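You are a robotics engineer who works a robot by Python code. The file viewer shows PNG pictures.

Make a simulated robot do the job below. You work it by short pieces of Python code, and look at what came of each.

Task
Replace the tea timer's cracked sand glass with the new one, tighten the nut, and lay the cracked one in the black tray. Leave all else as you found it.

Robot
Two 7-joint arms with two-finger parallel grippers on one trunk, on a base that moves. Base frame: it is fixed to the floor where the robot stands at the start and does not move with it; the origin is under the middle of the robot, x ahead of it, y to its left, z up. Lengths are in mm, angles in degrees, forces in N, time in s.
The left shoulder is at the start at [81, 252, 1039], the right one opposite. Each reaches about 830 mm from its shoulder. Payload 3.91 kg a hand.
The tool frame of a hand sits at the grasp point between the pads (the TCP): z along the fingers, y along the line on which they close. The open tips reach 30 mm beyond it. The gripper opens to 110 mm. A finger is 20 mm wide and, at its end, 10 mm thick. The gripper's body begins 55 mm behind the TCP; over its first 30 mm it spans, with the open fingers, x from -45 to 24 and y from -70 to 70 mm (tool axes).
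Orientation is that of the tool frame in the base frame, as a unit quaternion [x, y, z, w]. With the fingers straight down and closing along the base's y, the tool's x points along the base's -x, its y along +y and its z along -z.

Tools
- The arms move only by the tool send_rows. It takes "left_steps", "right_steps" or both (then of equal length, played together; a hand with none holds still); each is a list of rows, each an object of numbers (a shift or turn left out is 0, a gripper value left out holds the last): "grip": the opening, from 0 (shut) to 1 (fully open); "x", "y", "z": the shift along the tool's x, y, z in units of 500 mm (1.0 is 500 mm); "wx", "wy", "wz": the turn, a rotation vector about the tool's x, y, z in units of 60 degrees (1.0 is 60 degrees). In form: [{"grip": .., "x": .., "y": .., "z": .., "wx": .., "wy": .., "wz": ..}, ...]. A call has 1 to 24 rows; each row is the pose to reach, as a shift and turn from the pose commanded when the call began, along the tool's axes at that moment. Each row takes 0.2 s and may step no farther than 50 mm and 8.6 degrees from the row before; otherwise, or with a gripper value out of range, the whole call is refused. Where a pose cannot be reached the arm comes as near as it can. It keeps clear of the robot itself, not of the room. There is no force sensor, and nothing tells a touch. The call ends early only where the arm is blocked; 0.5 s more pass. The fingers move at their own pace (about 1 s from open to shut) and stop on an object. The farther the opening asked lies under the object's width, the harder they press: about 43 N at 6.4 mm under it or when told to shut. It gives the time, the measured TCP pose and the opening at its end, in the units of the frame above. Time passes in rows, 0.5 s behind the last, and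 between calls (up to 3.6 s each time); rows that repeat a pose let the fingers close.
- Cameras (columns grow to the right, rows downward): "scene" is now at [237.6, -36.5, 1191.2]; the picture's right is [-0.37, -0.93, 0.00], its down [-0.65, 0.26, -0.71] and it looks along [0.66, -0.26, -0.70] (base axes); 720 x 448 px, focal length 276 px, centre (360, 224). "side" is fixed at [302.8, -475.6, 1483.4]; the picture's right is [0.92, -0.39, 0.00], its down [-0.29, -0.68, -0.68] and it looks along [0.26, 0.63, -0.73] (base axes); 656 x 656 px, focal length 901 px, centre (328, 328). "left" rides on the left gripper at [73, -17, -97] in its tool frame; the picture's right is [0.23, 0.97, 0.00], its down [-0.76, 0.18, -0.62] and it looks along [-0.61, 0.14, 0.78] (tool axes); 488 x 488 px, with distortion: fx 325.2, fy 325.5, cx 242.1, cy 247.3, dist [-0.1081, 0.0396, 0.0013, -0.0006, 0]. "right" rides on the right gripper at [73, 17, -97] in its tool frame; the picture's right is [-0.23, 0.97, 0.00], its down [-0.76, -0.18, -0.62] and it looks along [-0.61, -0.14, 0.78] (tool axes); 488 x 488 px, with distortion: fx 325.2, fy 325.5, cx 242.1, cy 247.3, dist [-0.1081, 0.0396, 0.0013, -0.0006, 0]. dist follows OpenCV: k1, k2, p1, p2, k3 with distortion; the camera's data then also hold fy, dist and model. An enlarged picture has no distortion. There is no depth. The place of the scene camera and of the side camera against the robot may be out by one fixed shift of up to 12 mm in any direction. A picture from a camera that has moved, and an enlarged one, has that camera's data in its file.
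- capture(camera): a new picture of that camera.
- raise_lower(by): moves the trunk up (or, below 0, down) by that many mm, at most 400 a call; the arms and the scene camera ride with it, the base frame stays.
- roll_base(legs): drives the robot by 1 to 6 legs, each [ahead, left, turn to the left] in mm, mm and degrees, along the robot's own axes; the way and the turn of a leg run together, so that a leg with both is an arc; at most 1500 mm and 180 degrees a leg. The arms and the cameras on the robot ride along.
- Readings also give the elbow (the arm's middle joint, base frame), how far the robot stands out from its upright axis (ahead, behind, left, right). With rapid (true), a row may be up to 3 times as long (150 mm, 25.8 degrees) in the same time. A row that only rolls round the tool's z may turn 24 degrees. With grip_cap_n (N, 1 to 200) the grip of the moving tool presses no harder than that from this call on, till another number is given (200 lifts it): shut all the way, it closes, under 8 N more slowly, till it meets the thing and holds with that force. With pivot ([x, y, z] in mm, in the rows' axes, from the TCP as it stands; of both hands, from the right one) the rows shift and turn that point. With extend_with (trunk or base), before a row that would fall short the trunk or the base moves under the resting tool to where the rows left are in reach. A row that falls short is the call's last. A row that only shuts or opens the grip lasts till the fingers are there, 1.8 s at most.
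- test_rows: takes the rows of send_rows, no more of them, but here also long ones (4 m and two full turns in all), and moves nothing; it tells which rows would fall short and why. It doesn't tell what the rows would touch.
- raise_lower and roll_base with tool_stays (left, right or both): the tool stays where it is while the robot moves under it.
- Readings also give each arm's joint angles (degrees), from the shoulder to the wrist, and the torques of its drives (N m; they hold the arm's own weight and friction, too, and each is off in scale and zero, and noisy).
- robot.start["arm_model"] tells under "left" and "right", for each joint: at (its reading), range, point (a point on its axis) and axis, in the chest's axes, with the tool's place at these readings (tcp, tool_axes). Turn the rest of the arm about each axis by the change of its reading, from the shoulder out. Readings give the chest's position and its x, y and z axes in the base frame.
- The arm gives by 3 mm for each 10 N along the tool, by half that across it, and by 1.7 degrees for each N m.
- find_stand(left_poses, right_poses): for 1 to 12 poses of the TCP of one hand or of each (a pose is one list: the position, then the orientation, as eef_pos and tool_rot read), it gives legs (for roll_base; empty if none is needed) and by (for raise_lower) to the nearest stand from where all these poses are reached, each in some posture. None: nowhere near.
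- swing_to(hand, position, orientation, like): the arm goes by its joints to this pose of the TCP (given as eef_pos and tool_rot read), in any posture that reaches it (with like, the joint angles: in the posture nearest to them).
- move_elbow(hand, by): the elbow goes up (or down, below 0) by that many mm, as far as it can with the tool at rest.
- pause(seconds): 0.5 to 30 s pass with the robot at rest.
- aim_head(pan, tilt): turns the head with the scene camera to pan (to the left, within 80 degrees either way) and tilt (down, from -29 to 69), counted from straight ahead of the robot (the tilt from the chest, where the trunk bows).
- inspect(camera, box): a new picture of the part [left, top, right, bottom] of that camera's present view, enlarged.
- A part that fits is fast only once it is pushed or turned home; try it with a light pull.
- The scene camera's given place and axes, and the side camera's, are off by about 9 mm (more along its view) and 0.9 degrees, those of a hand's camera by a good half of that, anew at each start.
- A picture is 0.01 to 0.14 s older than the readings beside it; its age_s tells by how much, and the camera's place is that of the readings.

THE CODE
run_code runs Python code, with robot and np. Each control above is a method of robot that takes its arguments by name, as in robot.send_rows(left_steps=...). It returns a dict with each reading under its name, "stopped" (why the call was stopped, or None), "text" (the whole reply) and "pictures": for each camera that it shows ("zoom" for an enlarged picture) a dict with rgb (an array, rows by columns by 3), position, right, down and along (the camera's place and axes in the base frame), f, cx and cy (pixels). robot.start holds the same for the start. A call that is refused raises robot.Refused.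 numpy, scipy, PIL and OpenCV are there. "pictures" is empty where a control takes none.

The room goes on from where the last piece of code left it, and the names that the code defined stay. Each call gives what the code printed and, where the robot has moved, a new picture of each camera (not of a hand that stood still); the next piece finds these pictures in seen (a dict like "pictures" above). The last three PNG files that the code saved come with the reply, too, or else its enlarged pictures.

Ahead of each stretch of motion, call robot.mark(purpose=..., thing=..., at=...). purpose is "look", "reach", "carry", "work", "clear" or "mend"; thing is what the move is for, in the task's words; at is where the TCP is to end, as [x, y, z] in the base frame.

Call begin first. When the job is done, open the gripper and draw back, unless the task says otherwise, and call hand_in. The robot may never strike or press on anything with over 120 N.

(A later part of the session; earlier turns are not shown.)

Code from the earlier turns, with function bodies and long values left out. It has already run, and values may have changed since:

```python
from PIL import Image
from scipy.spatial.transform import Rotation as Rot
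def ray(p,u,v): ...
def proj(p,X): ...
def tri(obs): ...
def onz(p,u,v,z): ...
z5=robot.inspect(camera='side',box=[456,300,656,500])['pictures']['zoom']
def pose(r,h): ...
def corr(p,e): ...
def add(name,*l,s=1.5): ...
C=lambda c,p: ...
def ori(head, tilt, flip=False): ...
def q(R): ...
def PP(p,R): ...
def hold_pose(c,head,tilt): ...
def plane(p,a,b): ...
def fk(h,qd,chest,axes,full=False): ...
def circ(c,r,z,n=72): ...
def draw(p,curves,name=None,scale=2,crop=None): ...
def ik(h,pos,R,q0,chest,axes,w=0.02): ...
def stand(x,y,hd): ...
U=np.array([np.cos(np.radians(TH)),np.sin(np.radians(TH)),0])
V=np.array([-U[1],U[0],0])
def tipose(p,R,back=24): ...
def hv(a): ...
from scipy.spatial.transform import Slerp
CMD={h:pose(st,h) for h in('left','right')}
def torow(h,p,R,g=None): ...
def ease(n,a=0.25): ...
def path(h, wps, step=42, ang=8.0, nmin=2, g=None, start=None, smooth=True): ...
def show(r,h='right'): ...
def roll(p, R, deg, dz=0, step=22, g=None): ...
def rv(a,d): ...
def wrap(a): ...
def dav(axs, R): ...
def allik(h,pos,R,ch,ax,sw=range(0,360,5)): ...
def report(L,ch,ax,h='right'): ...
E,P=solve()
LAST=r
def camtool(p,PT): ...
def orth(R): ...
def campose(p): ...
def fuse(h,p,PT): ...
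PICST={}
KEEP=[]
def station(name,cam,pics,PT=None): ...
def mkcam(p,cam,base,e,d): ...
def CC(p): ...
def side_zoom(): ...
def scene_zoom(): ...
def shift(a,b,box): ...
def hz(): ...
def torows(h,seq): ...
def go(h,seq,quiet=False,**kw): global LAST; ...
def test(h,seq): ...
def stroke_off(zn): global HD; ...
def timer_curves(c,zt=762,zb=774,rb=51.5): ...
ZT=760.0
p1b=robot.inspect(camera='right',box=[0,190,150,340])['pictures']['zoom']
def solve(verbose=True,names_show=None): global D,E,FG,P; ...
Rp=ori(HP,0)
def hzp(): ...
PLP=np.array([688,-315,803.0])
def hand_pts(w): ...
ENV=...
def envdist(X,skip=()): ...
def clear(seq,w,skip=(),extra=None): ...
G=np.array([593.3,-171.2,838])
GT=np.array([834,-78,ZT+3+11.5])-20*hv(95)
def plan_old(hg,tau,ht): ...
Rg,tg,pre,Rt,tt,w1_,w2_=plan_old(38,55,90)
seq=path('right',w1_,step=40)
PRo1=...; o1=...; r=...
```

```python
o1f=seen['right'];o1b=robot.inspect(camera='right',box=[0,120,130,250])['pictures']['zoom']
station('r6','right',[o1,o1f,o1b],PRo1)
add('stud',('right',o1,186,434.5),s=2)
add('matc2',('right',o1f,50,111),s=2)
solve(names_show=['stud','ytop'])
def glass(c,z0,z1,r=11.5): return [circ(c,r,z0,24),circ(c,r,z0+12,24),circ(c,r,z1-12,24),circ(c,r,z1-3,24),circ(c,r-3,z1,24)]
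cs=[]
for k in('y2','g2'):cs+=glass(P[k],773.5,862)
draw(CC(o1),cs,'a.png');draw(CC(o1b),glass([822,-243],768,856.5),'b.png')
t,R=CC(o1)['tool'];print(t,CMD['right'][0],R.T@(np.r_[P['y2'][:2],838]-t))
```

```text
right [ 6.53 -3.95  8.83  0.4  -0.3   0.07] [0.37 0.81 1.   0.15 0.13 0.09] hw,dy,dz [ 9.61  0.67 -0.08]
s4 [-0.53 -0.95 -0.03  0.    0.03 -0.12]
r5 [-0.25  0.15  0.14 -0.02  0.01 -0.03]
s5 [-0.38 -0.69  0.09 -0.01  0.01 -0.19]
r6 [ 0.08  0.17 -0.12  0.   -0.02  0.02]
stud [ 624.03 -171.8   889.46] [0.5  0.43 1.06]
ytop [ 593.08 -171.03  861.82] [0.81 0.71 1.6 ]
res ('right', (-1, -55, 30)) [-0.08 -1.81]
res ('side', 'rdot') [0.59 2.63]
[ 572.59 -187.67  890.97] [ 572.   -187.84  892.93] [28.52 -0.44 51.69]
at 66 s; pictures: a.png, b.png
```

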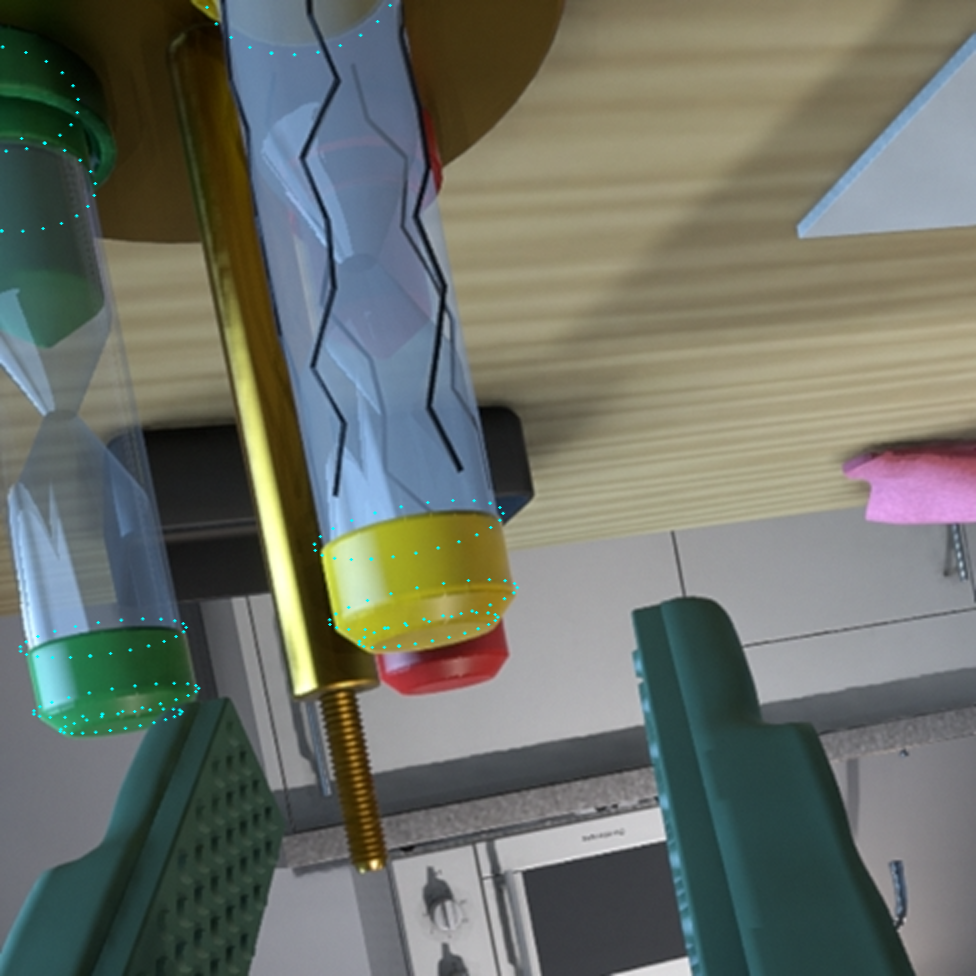

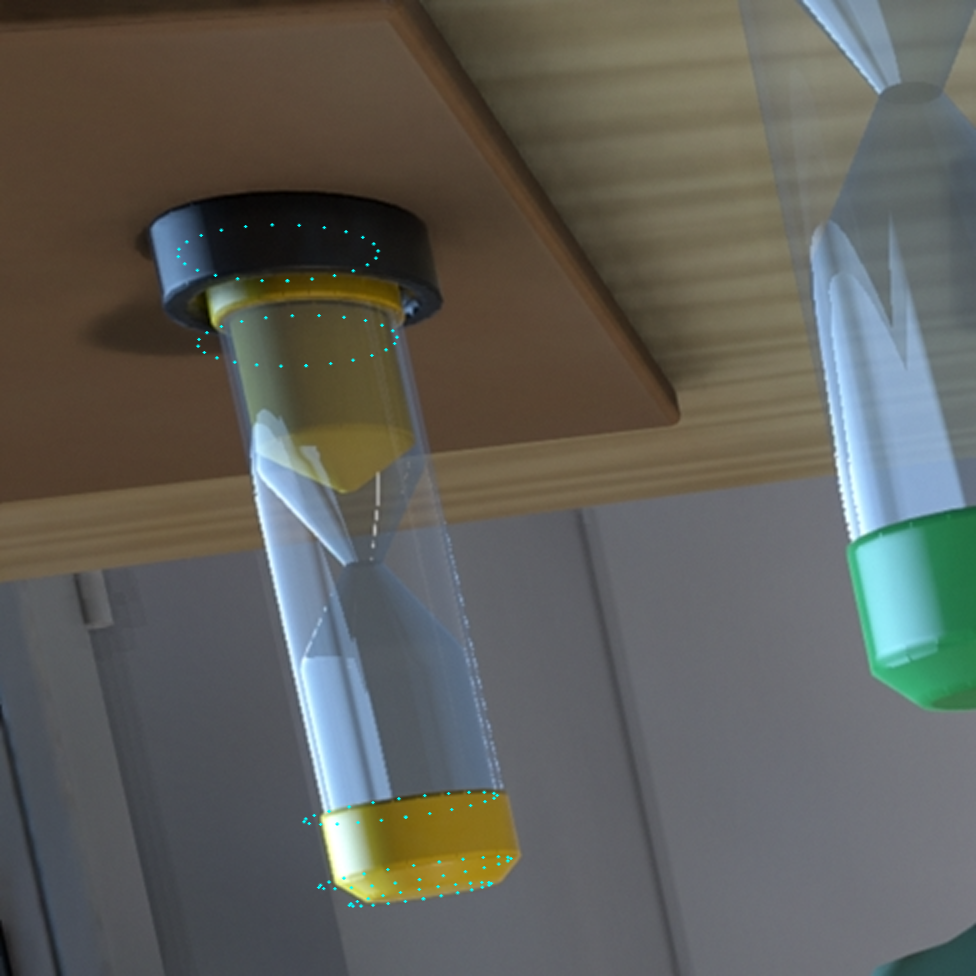

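```python
CMD['right']=(t.copy(),CMD['right'][1])
G=np.array([593.2,-171.6,838]);tg=G-25*Rg[:,2]
robot.mark(purpose='reach',thing='cracked sand glass',at=[float(a) for a in tg])
r=go('right',path('right',[(tg,Rg)],step=14,g=0.34)+[(tg,Rg,0.0)],grip_cap_n=15)
def hzg(): return robot.inspect(camera='right',box=[100,20,380,300])['pictures']['zoom']
o2=hzg();PRo2=pose(LAST,'right');so2=scene_zoom()
robot.mark(purpose='carry',thing='cracked sand glass',at=[float(a) for a in tt])
r=go('right',path('right',[(tg+[0,0,20],Rg)],step=7))
o3=hzg();so3=scene_zoom()
Image.fromarray(np.hstack([o2['rgb'],o3['rgb']])).save('a.png');Image.fromarray(np.hstack([so2['rgb'],so3['rgb']])).save('b.png')
```

```text
right t 68.7 stop None pos [ 575.8 -183.   853.4] err [-1.26  1.21  1.06] rot err [-0.05 -0.15 -0.18] w 20.9
  q [-9.3, 49.3, 44.2, 141.7, 56.1, -54.1, 12.1] tq [1.16, 6.06, 6.52, 3.18, -0.12, 0.69, 0.0] elb [238.4, -480.8, 876.8] chest [77.0, 23.0, 1052.2]
right t 69.8 stop None pos [ 576.7 -183.6  874. ] err [-0.36  0.61  1.66] rot err [-0.05 -0.15 -0.18] w 20.9
  q [-8.8, 50.9, 47.7, 142.7, 59.0, -56.9, 13.4] tq [1.68, 6.56, 6.57, 2.73, -0.11, 0.66, 0.06] elb [240.9, -486.1, 879.7] chest [77.0, 23.0, 1052.2]
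at 70 s; pictures: scene, right, side, a.png, b.png
```

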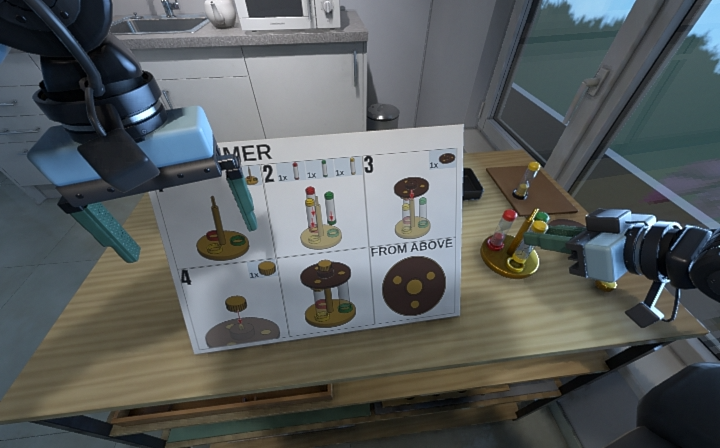

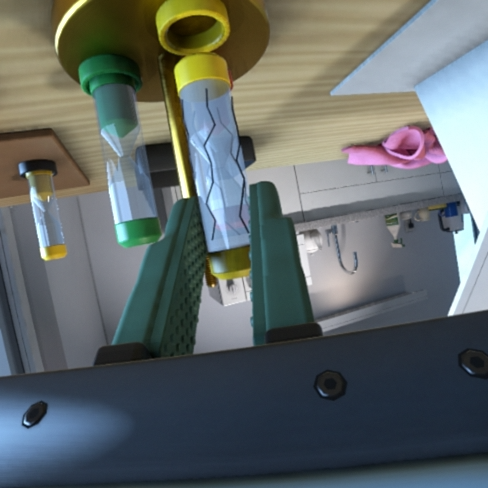

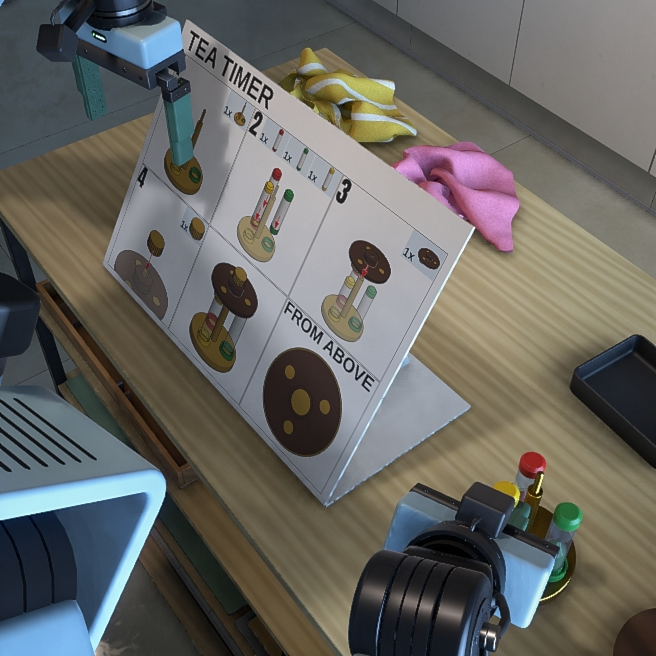

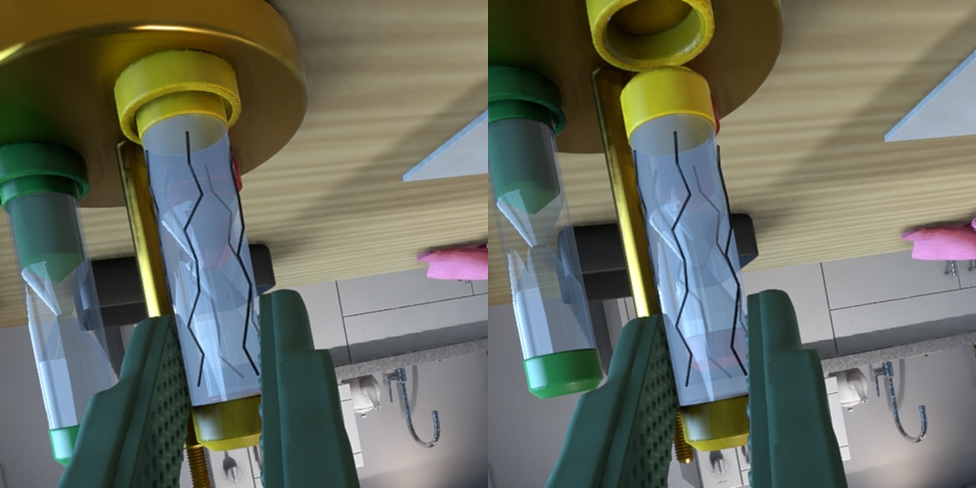

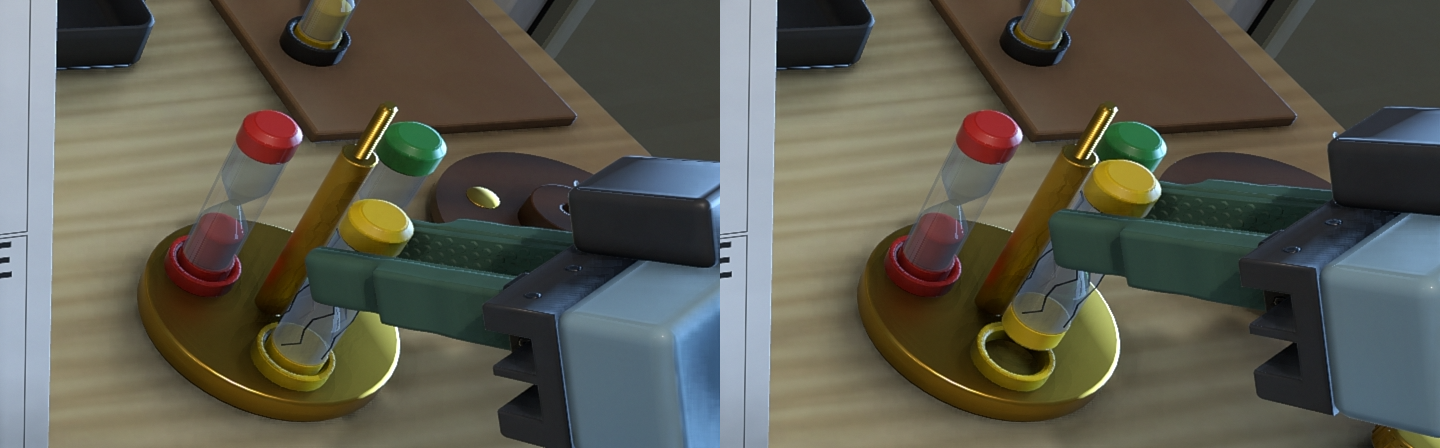

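```python
sl=Slerp([0,1],Rot.from_matrix([Rg,Rt]));f=lambda a:sl(a).as_matrix()
w2_=[(tg+[2,0,75],Rg),(tg+[8,0,125],f(.04)),(np.array([645,-170,1005]),f(.3)),(np.array([750,-135,960]),f(.68)),(tt+[-8,0,85],f(.95)),(tt+[0,0,40],Rt)]
seq=path('right',w2_,step=40)
gl=np.array([np.r_[Rg.T@(np.array([593.3,-171.4,z])-tg),11.5] for z in range(780,860,10)])
print(len(seq));clear(seq,21,skip=('yellow',),extra=gl)
r=test('right',seq)
if 'short' not in r['text']:
    r=go('right',seq)
    t1=seen['right'] if False else robot.capture(camera='right')['pictures']['right'];PRt1=pose(LAST,'right')
    dt1=robot.inspect(camera='side',box=[506,300,656,480])['pictures']['zoom']
```

```text
22
{'red': (29, 1, (47, 0, 58)), 'green': (25, 0, (5, -15, 25)), 'post': (9, 0, (-5, -15, 25)), 'base': (22, 0, (47, 0, 58)), 'new': (39, 21, (-40, 0, -80)), 'table': (43, 21, (47, 0, 58)), 'tray': (15, 21, (47, 0, 58))}
every row is in reach
right t 74.8 stop None pos [ 829.1 -115.7  836.5] err [-0.9  -2.36  1.52] rot err [ 0.05 -0.07  0.23] w 20.9
  q [-49.2, 129.9, 58.0, 42.3, 149.2, -69.0, 95.7] tq [21.15, 1.2, 5.75, -2.18, 0.41, 0.09, -0.03] elb [532.1, -285.6, 1055.2] chest [76.9, 22.9, 1052.5]
at 75 s; pictures: scene, right, side, 164_zoom.png
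```

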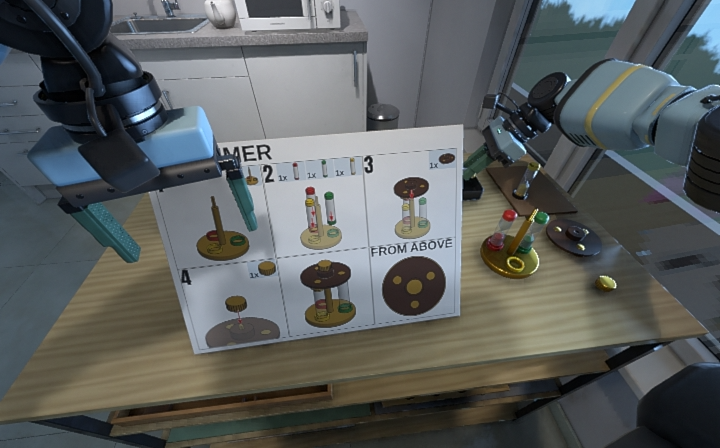

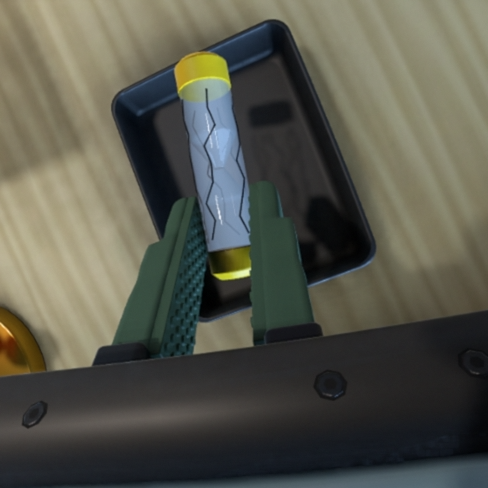

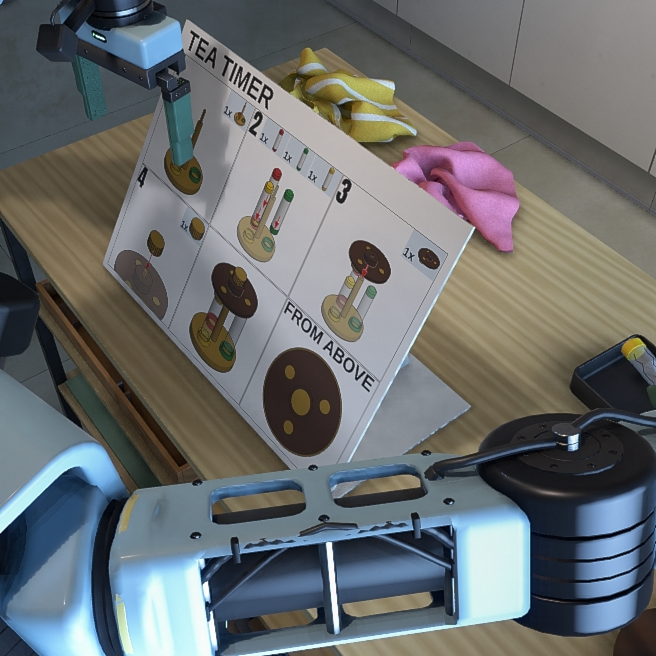

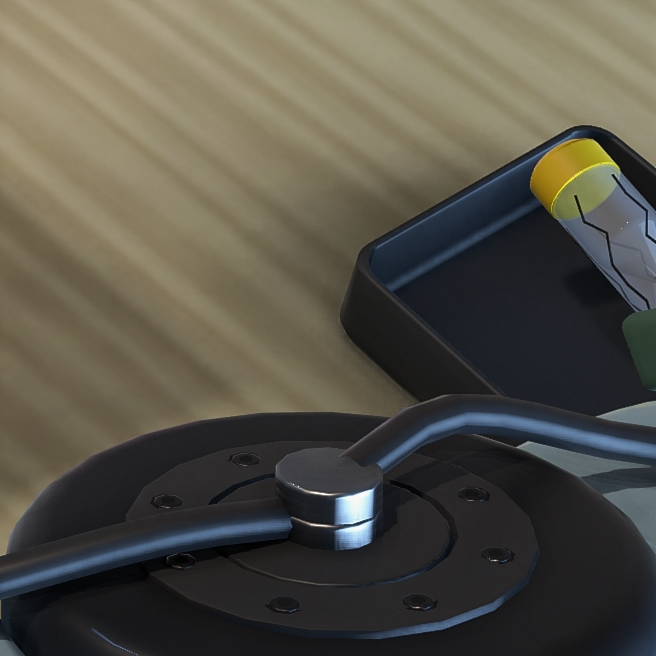

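```python
station('r7','right',[t1],PRt1);ct=CC(t1);t,R=ct['tool'];print(t)
for u,v in[(113,98),(278,20),(375,254),(203,321)]:
    X=onz(ct,u,v,788);print(X,X@U,X@V)
print(tri([(ct,113,98),(CC(z5),388,225)]),tri([(ct,278,20),(CC(z5),595,113)]),tri([(ct,375,254),(CC(p1b),44,272)]))
station('r6b','right',[o2],PRo2);t2,R2=CC(o2)['tool']
ends=[R2.T@(np.array([593.2,-171.6,z])-t2) for z in(773.5,862)];print(ends)
for e in ends:X=t+R@e;print('end',X,X@U,X@V)
for sy in(1,-1):
  for sx in (1,-1):X=t+R@np.array([sx*10,sy*22,30]);print('tip',X,X@U,X@V)
```

```text
[ 828.69 -115.47  835.62]
[775.28 -26.1  788.  ] 747.7612836254406 -206.3673187403742
[866.3   -9.36 788.  ] 840.1759444400188 -211.33070031358412
[ 890.6  -130.13  788.  ] 835.6165255969485 -334.437793573492
[ 801.11 -149.36  788.  ] 744.1068532546344 -332.2529581648981
(array([776.29, -26.99, 790.31]), [0.3, 0.3]) (array([866.21, -10.68, 788.87]), [0.7, 0.7]) (array([ 891.23, -130.88,  786.91]), [0.7, 0.7])
[array([53.81, -0.82, 62.46]), array([-18.71,  -1.09,  11.73])]
end [827.59 -35.56 815.37] 796.4279018926347 -227.77226212453095
end [ 827.68 -124.06  815.26] 775.8492777898139 -313.8464028694519
tip [850.63 -89.97 816.84] 806.1236818855281 -286.0568349747934
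tip [ 850.72 -106.34  805.36] 802.3897314625484 -301.9998649242404
tip [806.63 -90.14 816.75] 763.2984593249918 -275.95777081210565
tip [ 806.72 -106.52  805.26] 759.5645089020121 -291.9008007615527
at 75 s; pictures: none, as the robot has not moved
```

```python
CMD['right']=(t.copy(),CMD['right'][1])
tt=t+np.array([5,0,-41.3])
seq=path('right',[(tt+[0,0,8],Rt)],step=14)+[(tt+[0,0,3],Rt,None),(tt,Rt,None)]
r=test('right',seq)
if 'short' not in r['text']:
    robot.mark(purpose='carry',thing='cracked sand glass',at=[float(a) for a in tt])
    r=go('right',seq)
    o4=hzg();Image.fromarray(np.hstack([o3['rgb'],o4['rgb']])).save('a.png')
```

```text
every row is in reach
right t 76.5 stop None pos [ 834.3 -112.8  794.5] err [0.61 2.67 0.18] rot err [-0.03 -0.15  0.21] w 20.9
  q [-56.0, 133.2, 59.9, 35.6, 151.9, -68.4, 91.3] tq [20.88, 0.78, 5.19, -2.3, 0.42, 0.03, 0.06] elb [537.8, -266.3, 1024.6] chest [76.9, 23.0, 1052.5]
at 77 s; pictures: scene, right, side, a.png
```

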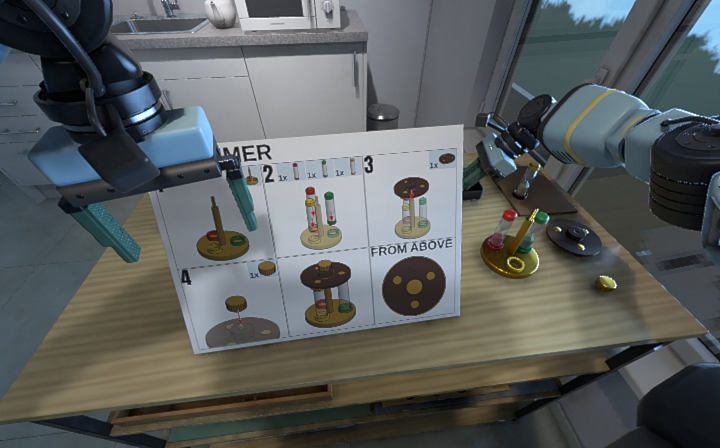

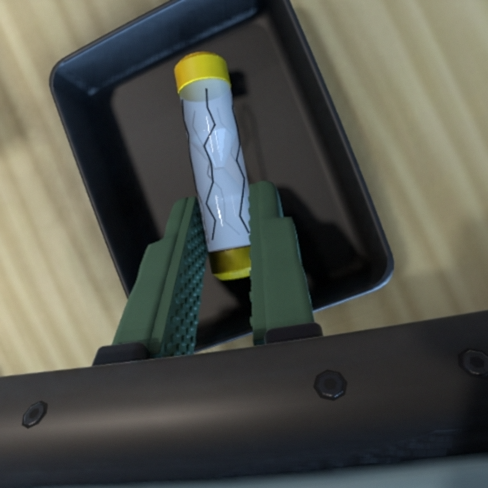

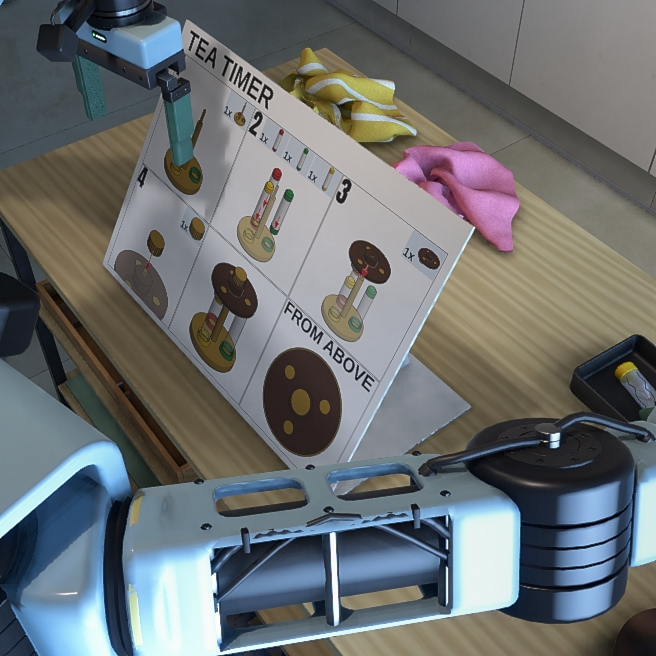

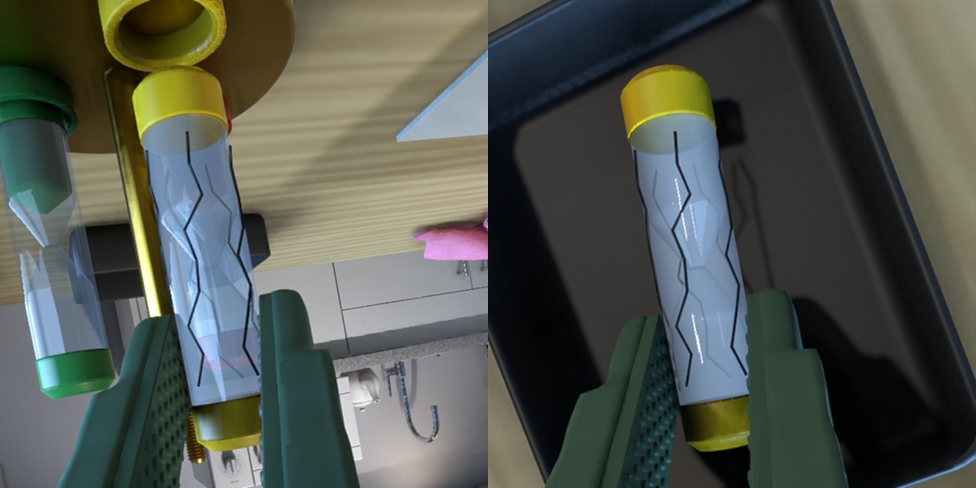

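```python
add('gtop',('right',o1b,215,446),s=2);solve(verbose=False);print(P['gtop'])
robot.mark(purpose='clear',thing='cracked sand glass',at=[float(a) for a in tt+[0,-15,70]])
p=tt+[0,0,-1.2]
r=go('right',[(p,Rt,None),(p,Rt,None),(p,Rt,0.3)])
o5=hzg()
NG=P['gtop'].copy();ENV['new']=(NG[0],NG[1],11.5,857)
Rn2=ori(20,30);tn=np.array([NG[0],NG[1],836])-22*Rn2[:,2];pren=tn+[0,0,45]-5*Rn2[:,2]
sl=Slerp([0,1],Rot.from_matrix([Rt,Rn2]));f=lambda a:sl(a).as_matrix()
seq=path('right',[(p+[0,-5,35],Rt),(p+[-5,-20,90],f(.2)),(np.array([815,-200,930]),f(.65)),(pren+[0,0,15],f(.95)),(pren,Rn2)],step=36)
seq=[(a,b,0.3 if i<3 else 0.4) for i,(a,b,_) in enumerate(seq)]
print(len(seq));clear(seq,40,skip=('yellow',));r=test('right',seq+[(tn,Rn2,None)])
```

```text
[ 817.11 -241.72  856.81]
right t 77.5 stop None pos [ 834.9 -113.6  793.8] err [1.21 1.87 0.68] rot err [ 0.13 -0.3   0.16] w 32.9
  q [-56.2, 133.2, 59.9, 35.6, 152.0, -68.3, 91.2] tq [19.91, 0.54, 5.12, -2.55, 0.4, -0.08, 0.0] elb [537.8, -266.3, 1024.6] chest [76.9, 23.0, 1052.5]
18
{'new': (22, 17, (5, 25, 25)), 'table': (19, 0, (-5, 25, 25)), 'tray': (-5, 0, (-5, 25, 25))}
every row is in reach
at 78 s; pictures: scene, right, side, 171_zoom.png
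```

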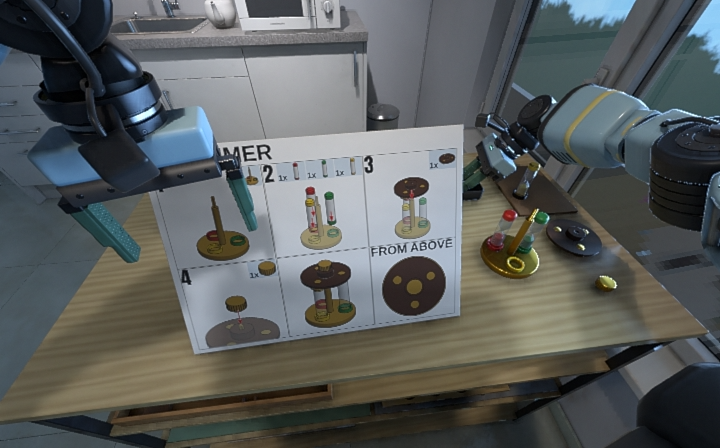

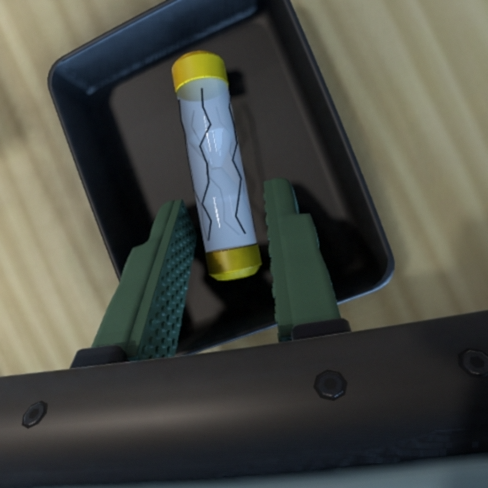

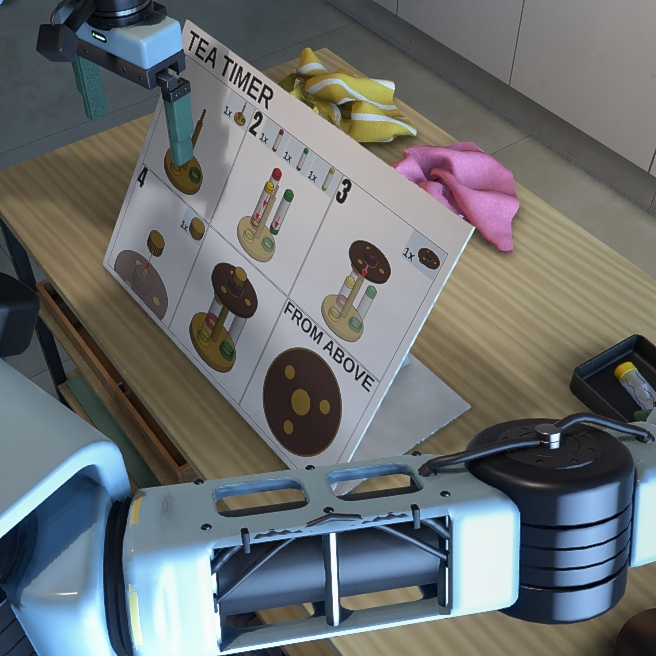

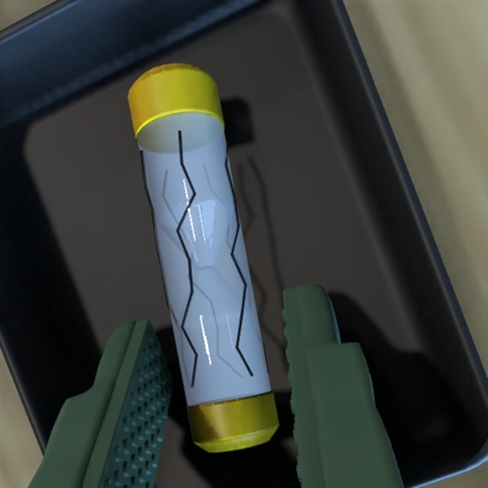

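```python
robot.mark(purpose='reach',thing='new sand glass',at=[float(a) for a in tn])
r=go('right',seq)
e1=hzg();PRe1=pose(LAST,'right');se1=robot.inspect(camera='scene',box=[480,140,580,215])['pictures']['zoom']
station('r8','right',[e1],PRe1)
draw(CC(e1),glass(NG,768.3,856.8,11),'a.png');Image.fromarray(se1['rgb']).save('b.png')
```

```text
right t 81.5 stop None pos [ 803.6 -243.7  903.9] err [-0.83  2.64 -0.48] rot err [-0.17 -0.16 -0.14] w 43.6
  q [-16.9, 103.4, 46.6, 85.9, 89.9, -57.1, 17.6] tq [12.74, 7.27, 8.78, -0.92, -0.1, 0.39, 0.08] elb [443.6, -425.5, 1086.1] chest [76.9, 23.0, 1052.5]
at 82 s; pictures: scene, right, side, a.png, b.png
```

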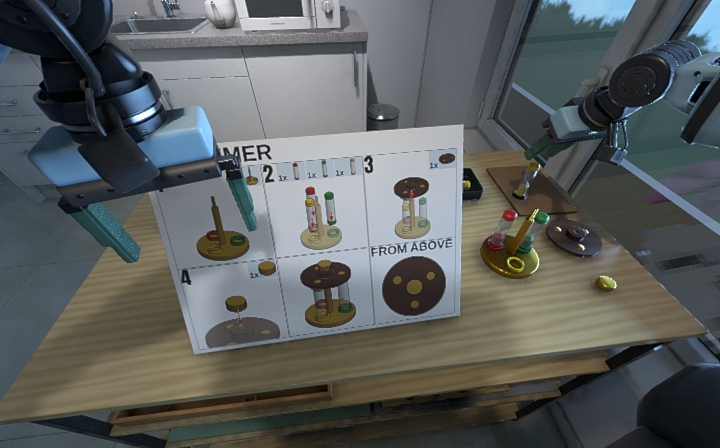

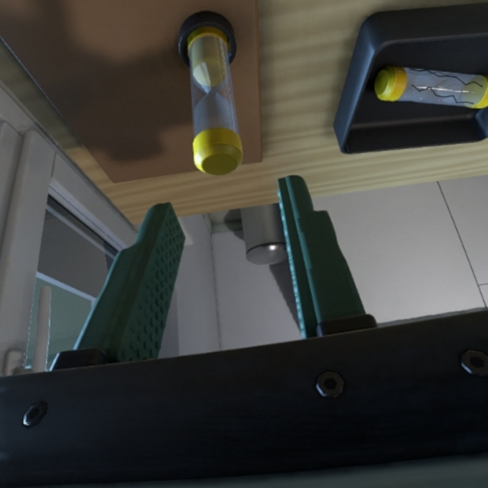

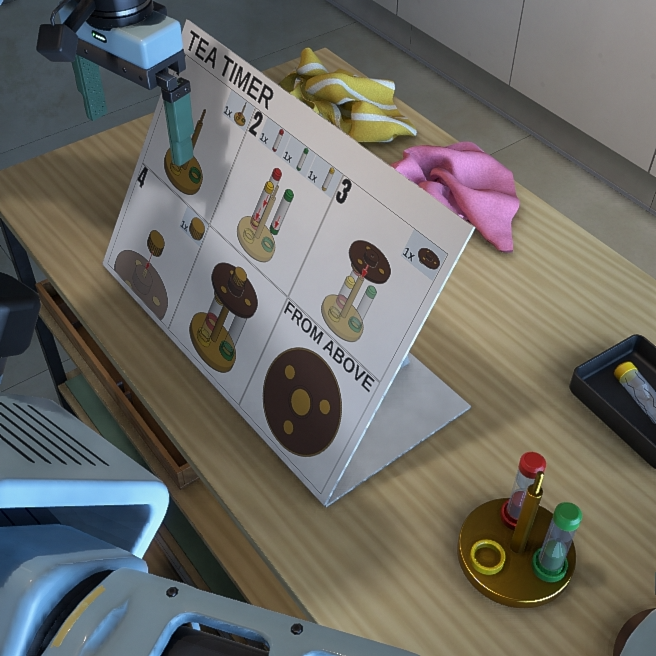

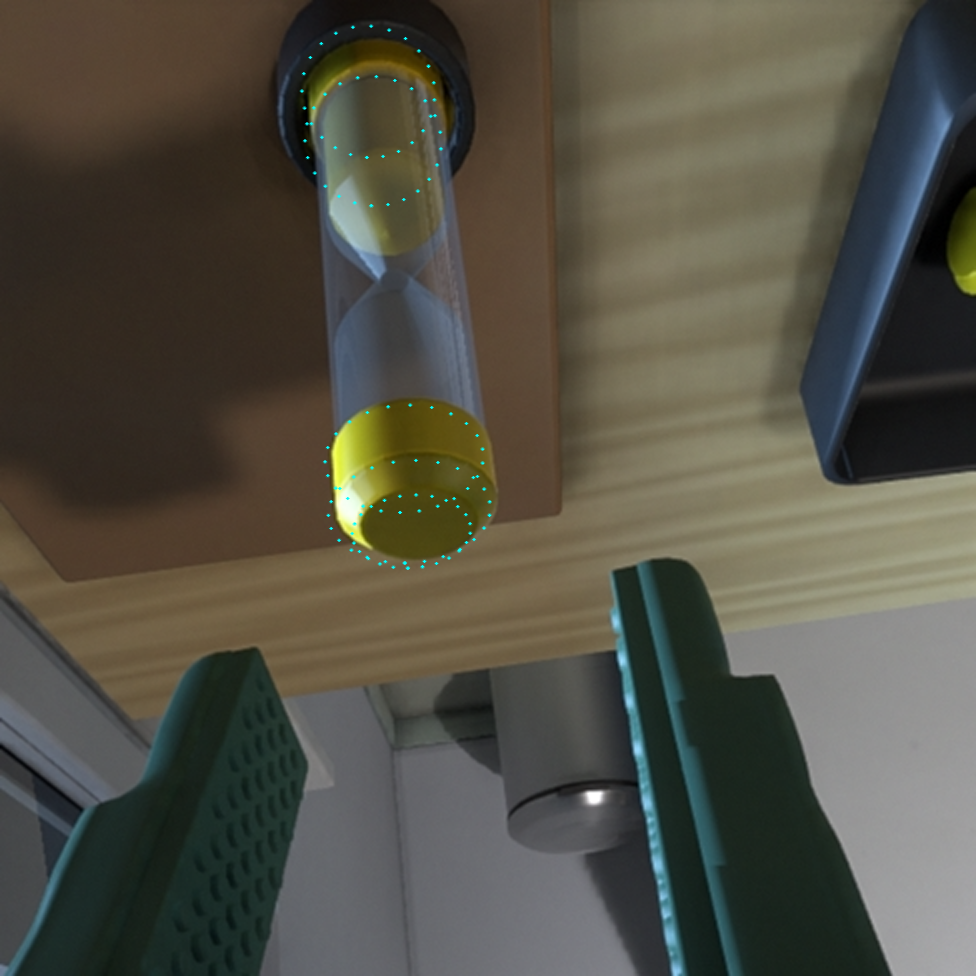

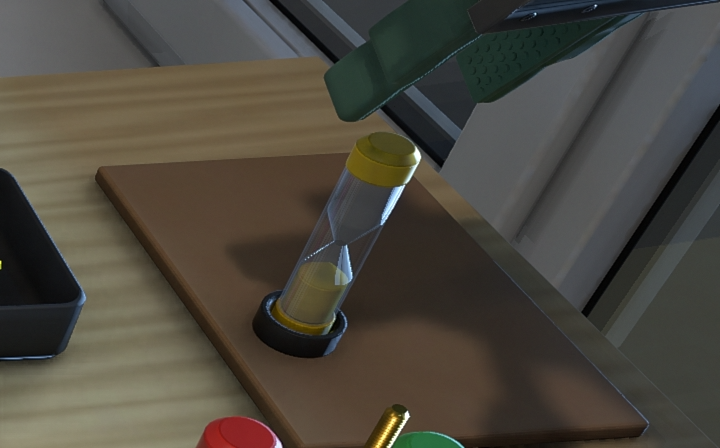

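```python
add('gtop',('right',e1,208.5,263),s=1.5);solve(names_show=['gtop'])
t,R=CC(e1)['tool'];NG=P['gtop'].copy();print(t,CMD['right'][0])
dc=robot.inspect(camera='side',box=[455,490,585,620])['pictures']['zoom'];PICST[id(dc)]='d0';KEEP.append(dc)
SK=(P['y2']+P['g2']+P['r2'])/3;print(SK,P['y2'])
cs=[circ(P[k],r_,780.5,36) for k in('y2','g2','r2') for r_ in(12.3,15)]+[circ(P['y2'],12.3,772.5,36)]
draw(CC(dc),cs,'a.png',crop=(40,30,620,520))
PICST[id(o3)]='r6c';station('r6c','right',[o3],(CC(o2)['tool'][0]+[0,0,20],CC(o2)['tool'][1]));draw(CC(o3),cs,'b.png',crop=(0,0,300,200),scale=3);
```

```text
right [ 6.43 -4.09  9.2   0.42 -0.27  0.07] [0.33 0.78 0.87 0.14 0.11 0.09] hw,dy,dz [9.6  0.61 0.18]
r6 [ 0.1   0.24 -0.16  0.   -0.02  0.04]
r7 [-0. -0.  0. -0. -0. -0.]
r6b [ 0.  0. -0. -0.  0. -0.]
r8 [ 0.05 -0.12  0.05 -0.   -0.   -0.  ]
gtop [ 815.76 -241.17  856.8 ] [1.41 0.52 1.09]
res ('right', (-1, -55, 30)) [-0.14 -1.78]
res ('side', 'rdot') [0.58 2.69]
[ 804.17 -243.47  904.25] [ 804.43 -246.34  904.38]
[ 624.29 -171.98  870.1 ] [ 593.34 -171.85  870.08]
at 82 s; pictures: a.png, b.png
```

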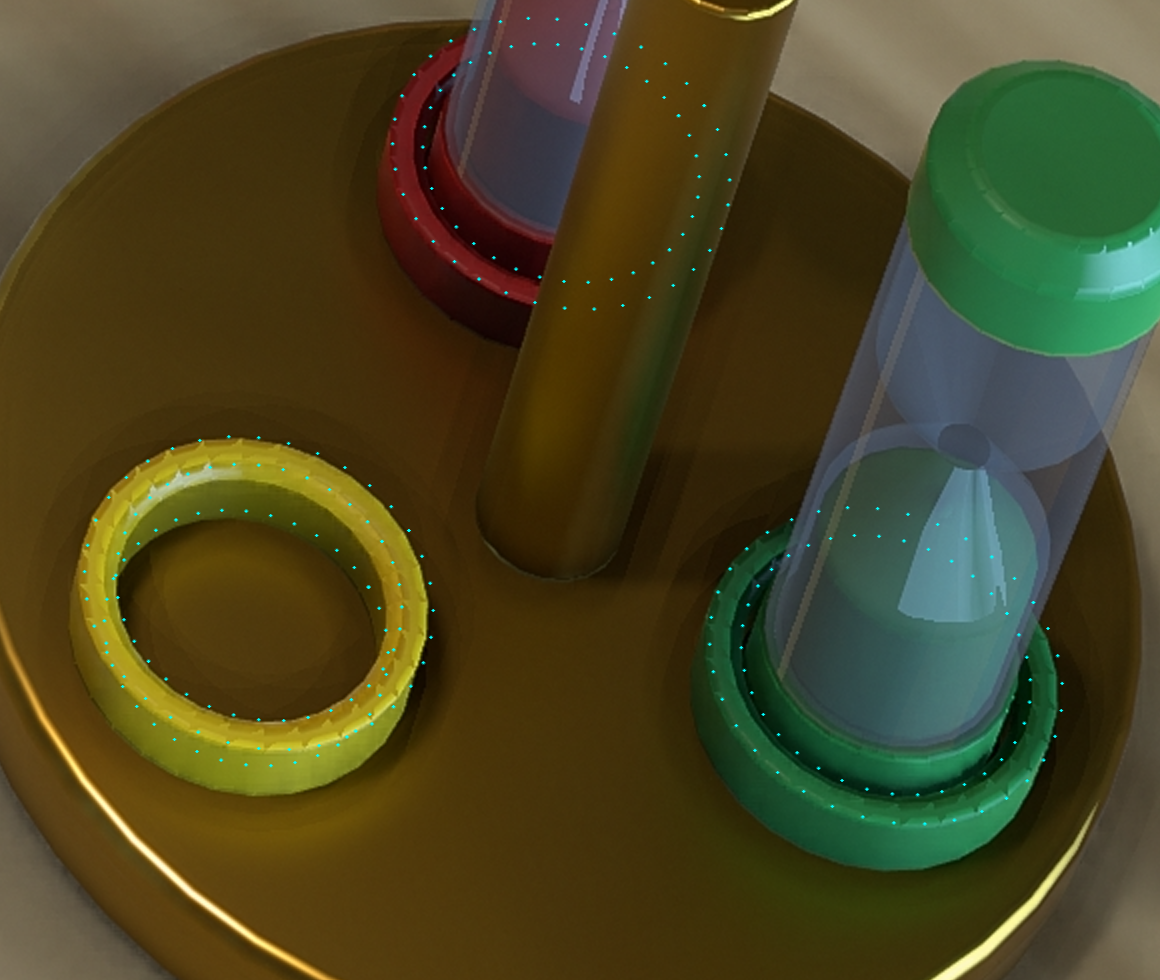

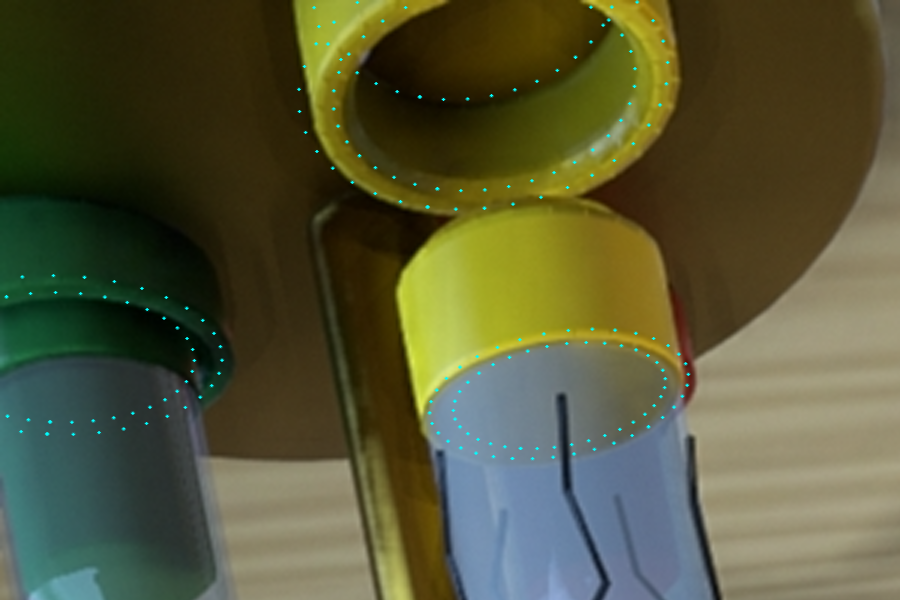

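```python
CMD['right']=(t.copy(),CMD['right'][1])
tn=np.array([NG[0],NG[1],836])-22*Rn2[:,2]
r=go('right',path('right',[(tn+[0,0,20],Rn2),(tn,Rn2)],step=16,g=0.33)+[(tn,Rn2,0.0)],grip_cap_n=15)
e2=hzg();PRe2=pose(LAST,'right');se2=robot.inspect(camera='scene',box=[480,140,580,215])['pictures']['zoom']
ti=np.array([593.1,-171.6,841.2])-22*Rn2[:,2]
robot.mark(purpose='carry',thing='new sand glass',at=[float(a) for a in ti])
r=go('right',path('right',[(tn+[0,0,22],Rn2)],step=8))
e3=hzg();PRe3=pose(LAST,'right');se3=robot.inspect(camera='scene',box=[480,140,580,215])['pictures']['zoom']
Image.fromarray(np.hstack([e2['rgb'],e3['rgb']])).save('a.png');Image.fromarray(np.hstack([se2['rgb'],se3['rgb']])).save('b.png')
```

```text
right t 84.4 stop None pos [ 806.4 -246.2  856.1] err [ 0.98 -1.26  1.05] rot err [-0.16 -0.02 -0.26] w 20.8
  q [-21.9, 103.8, 43.7, 85.5, 89.4, -49.4, 18.5] tq [13.3, 6.55, 8.64, -1.22, -0.09, 0.4, 0.0] elb [450.2, -425.3, 1076.9] chest [76.9, 23.0, 1052.5]
right t 85.6 stop None pos [ 804.5 -246.6  878.2] err [-0.92 -1.66  1.15] rot err [-0.16 -0.02 -0.26] w 20.8
  q [-20.1, 103.2, 46.3, 85.8, 89.3, -53.6, 18.0] tq [12.67, 7.07, 8.77, -1.16, -0.06, 0.47, 0.05] elb [449.1, -428.5, 1080.4] chest [76.9, 22.8, 1049.1]
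at 86 s; pictures: scene, right, side, a.png, b.png
```

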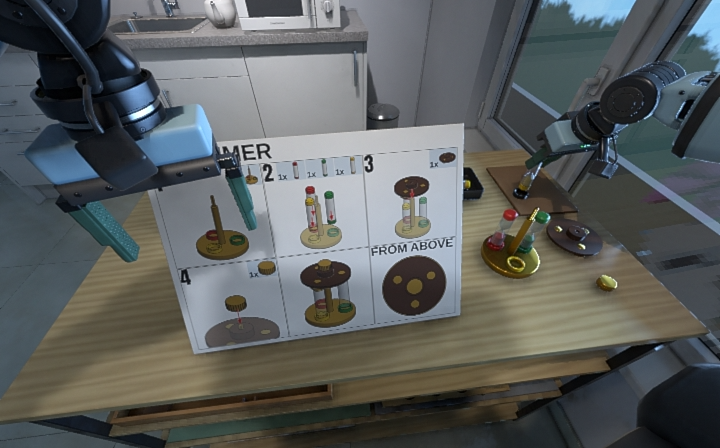

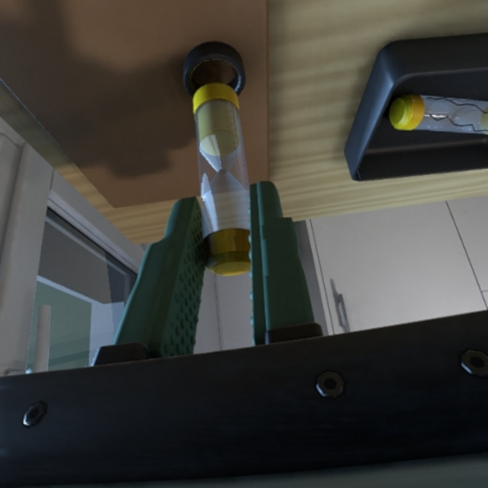

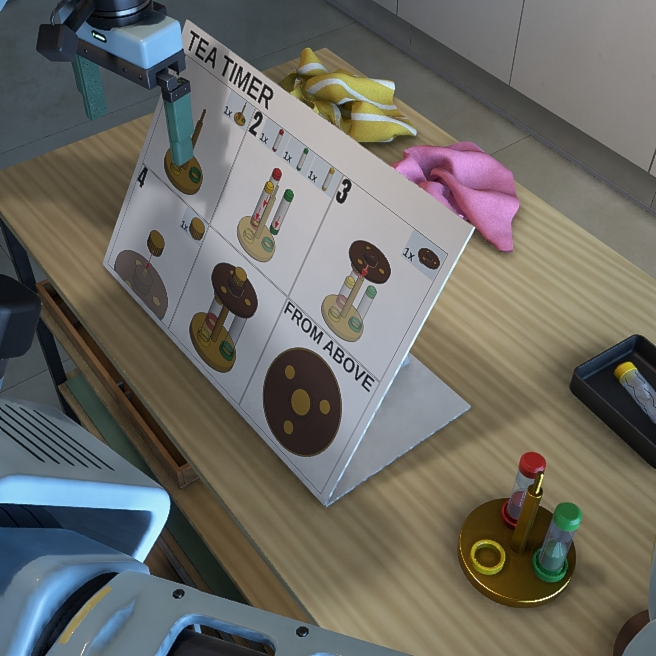

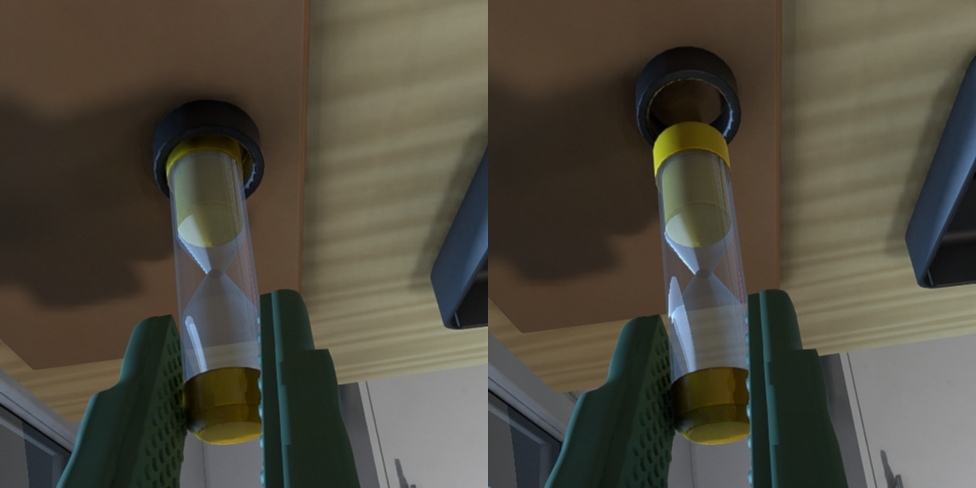

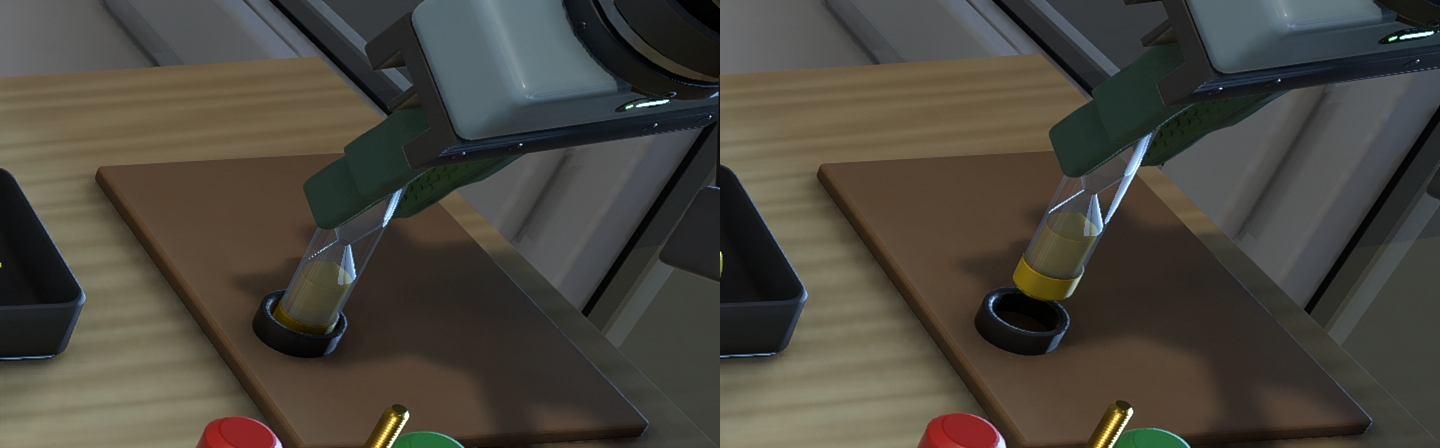

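```python
off=-22*Rn2[:,2]
def gp(x,y,zb): return np.array([x,y,zb+69.2])+off
wp=[(gp(790,-248,815),Rn2),(gp(690,-262,842),Rn2),(gp(615,-240,842),Rn2),(gp(588,-198,828),Rn2),(gp(592,-173,806),Rn2),(gp(593.1,-171.6,788),Rn2)]
seq=path('right',wp,step=34)
gl=np.array([np.r_[Rn2.T@(np.array([NG[0],NG[1],z])-tn),11.5] for z in range(775,850,10)])
print(len(seq));clear(seq,21,skip=('yellow','new'),extra=gl)
r=test('right',seq)
if 'short' not in r['text']:
    r=go('right',seq)
    i1=robot.inspect(camera='right',box=[130,10,300,180])['pictures']['zoom'];i1w=hzg();PRi1=pose(LAST,'right')
    si1=robot.inspect(camera='scene',box=[470,200,570,285])['pictures']['zoom'];di1=robot.inspect(camera='side',box=[455,490,585,620])['pictures']['zoom']
    Image.fromarray(np.hstack([i1['rgb'],i1w['rgb']])).save('a.png');Image.fromarray(si1['rgb']).save('b.png');Image.fromarray(di1['rgb']).save('c.png')
```

```text
11
{'red': (31, 10, (30, 0, 74)), 'green': (20, 7, (30, 0, 74)), 'post': (12, 10, (-5, -15, 25)), 'base': (3, 10, (30, 0, 74)), 'table': (25, 10, (30, 0, 74))}
every row is in reach
right t 88.3 stop None pos [ 582.9 -175.7  877.3] err [ 0.14 -0.34  1.05] rot err [-0.16 -0.02 -0.26] w 20.8
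  q [-9.7, 80.1, 47.8, 139.3, 64.9, -79.3, 51.8] tq [6.71, 6.52, 7.64, 0.83, -0.28, 0.18, -0.04] elb [364.6, -485.4, 1002.1] chest [77.0, 22.1, 1049.1]
at 88 s; pictures: scene, right, side, a.png, b.png, c.png
```

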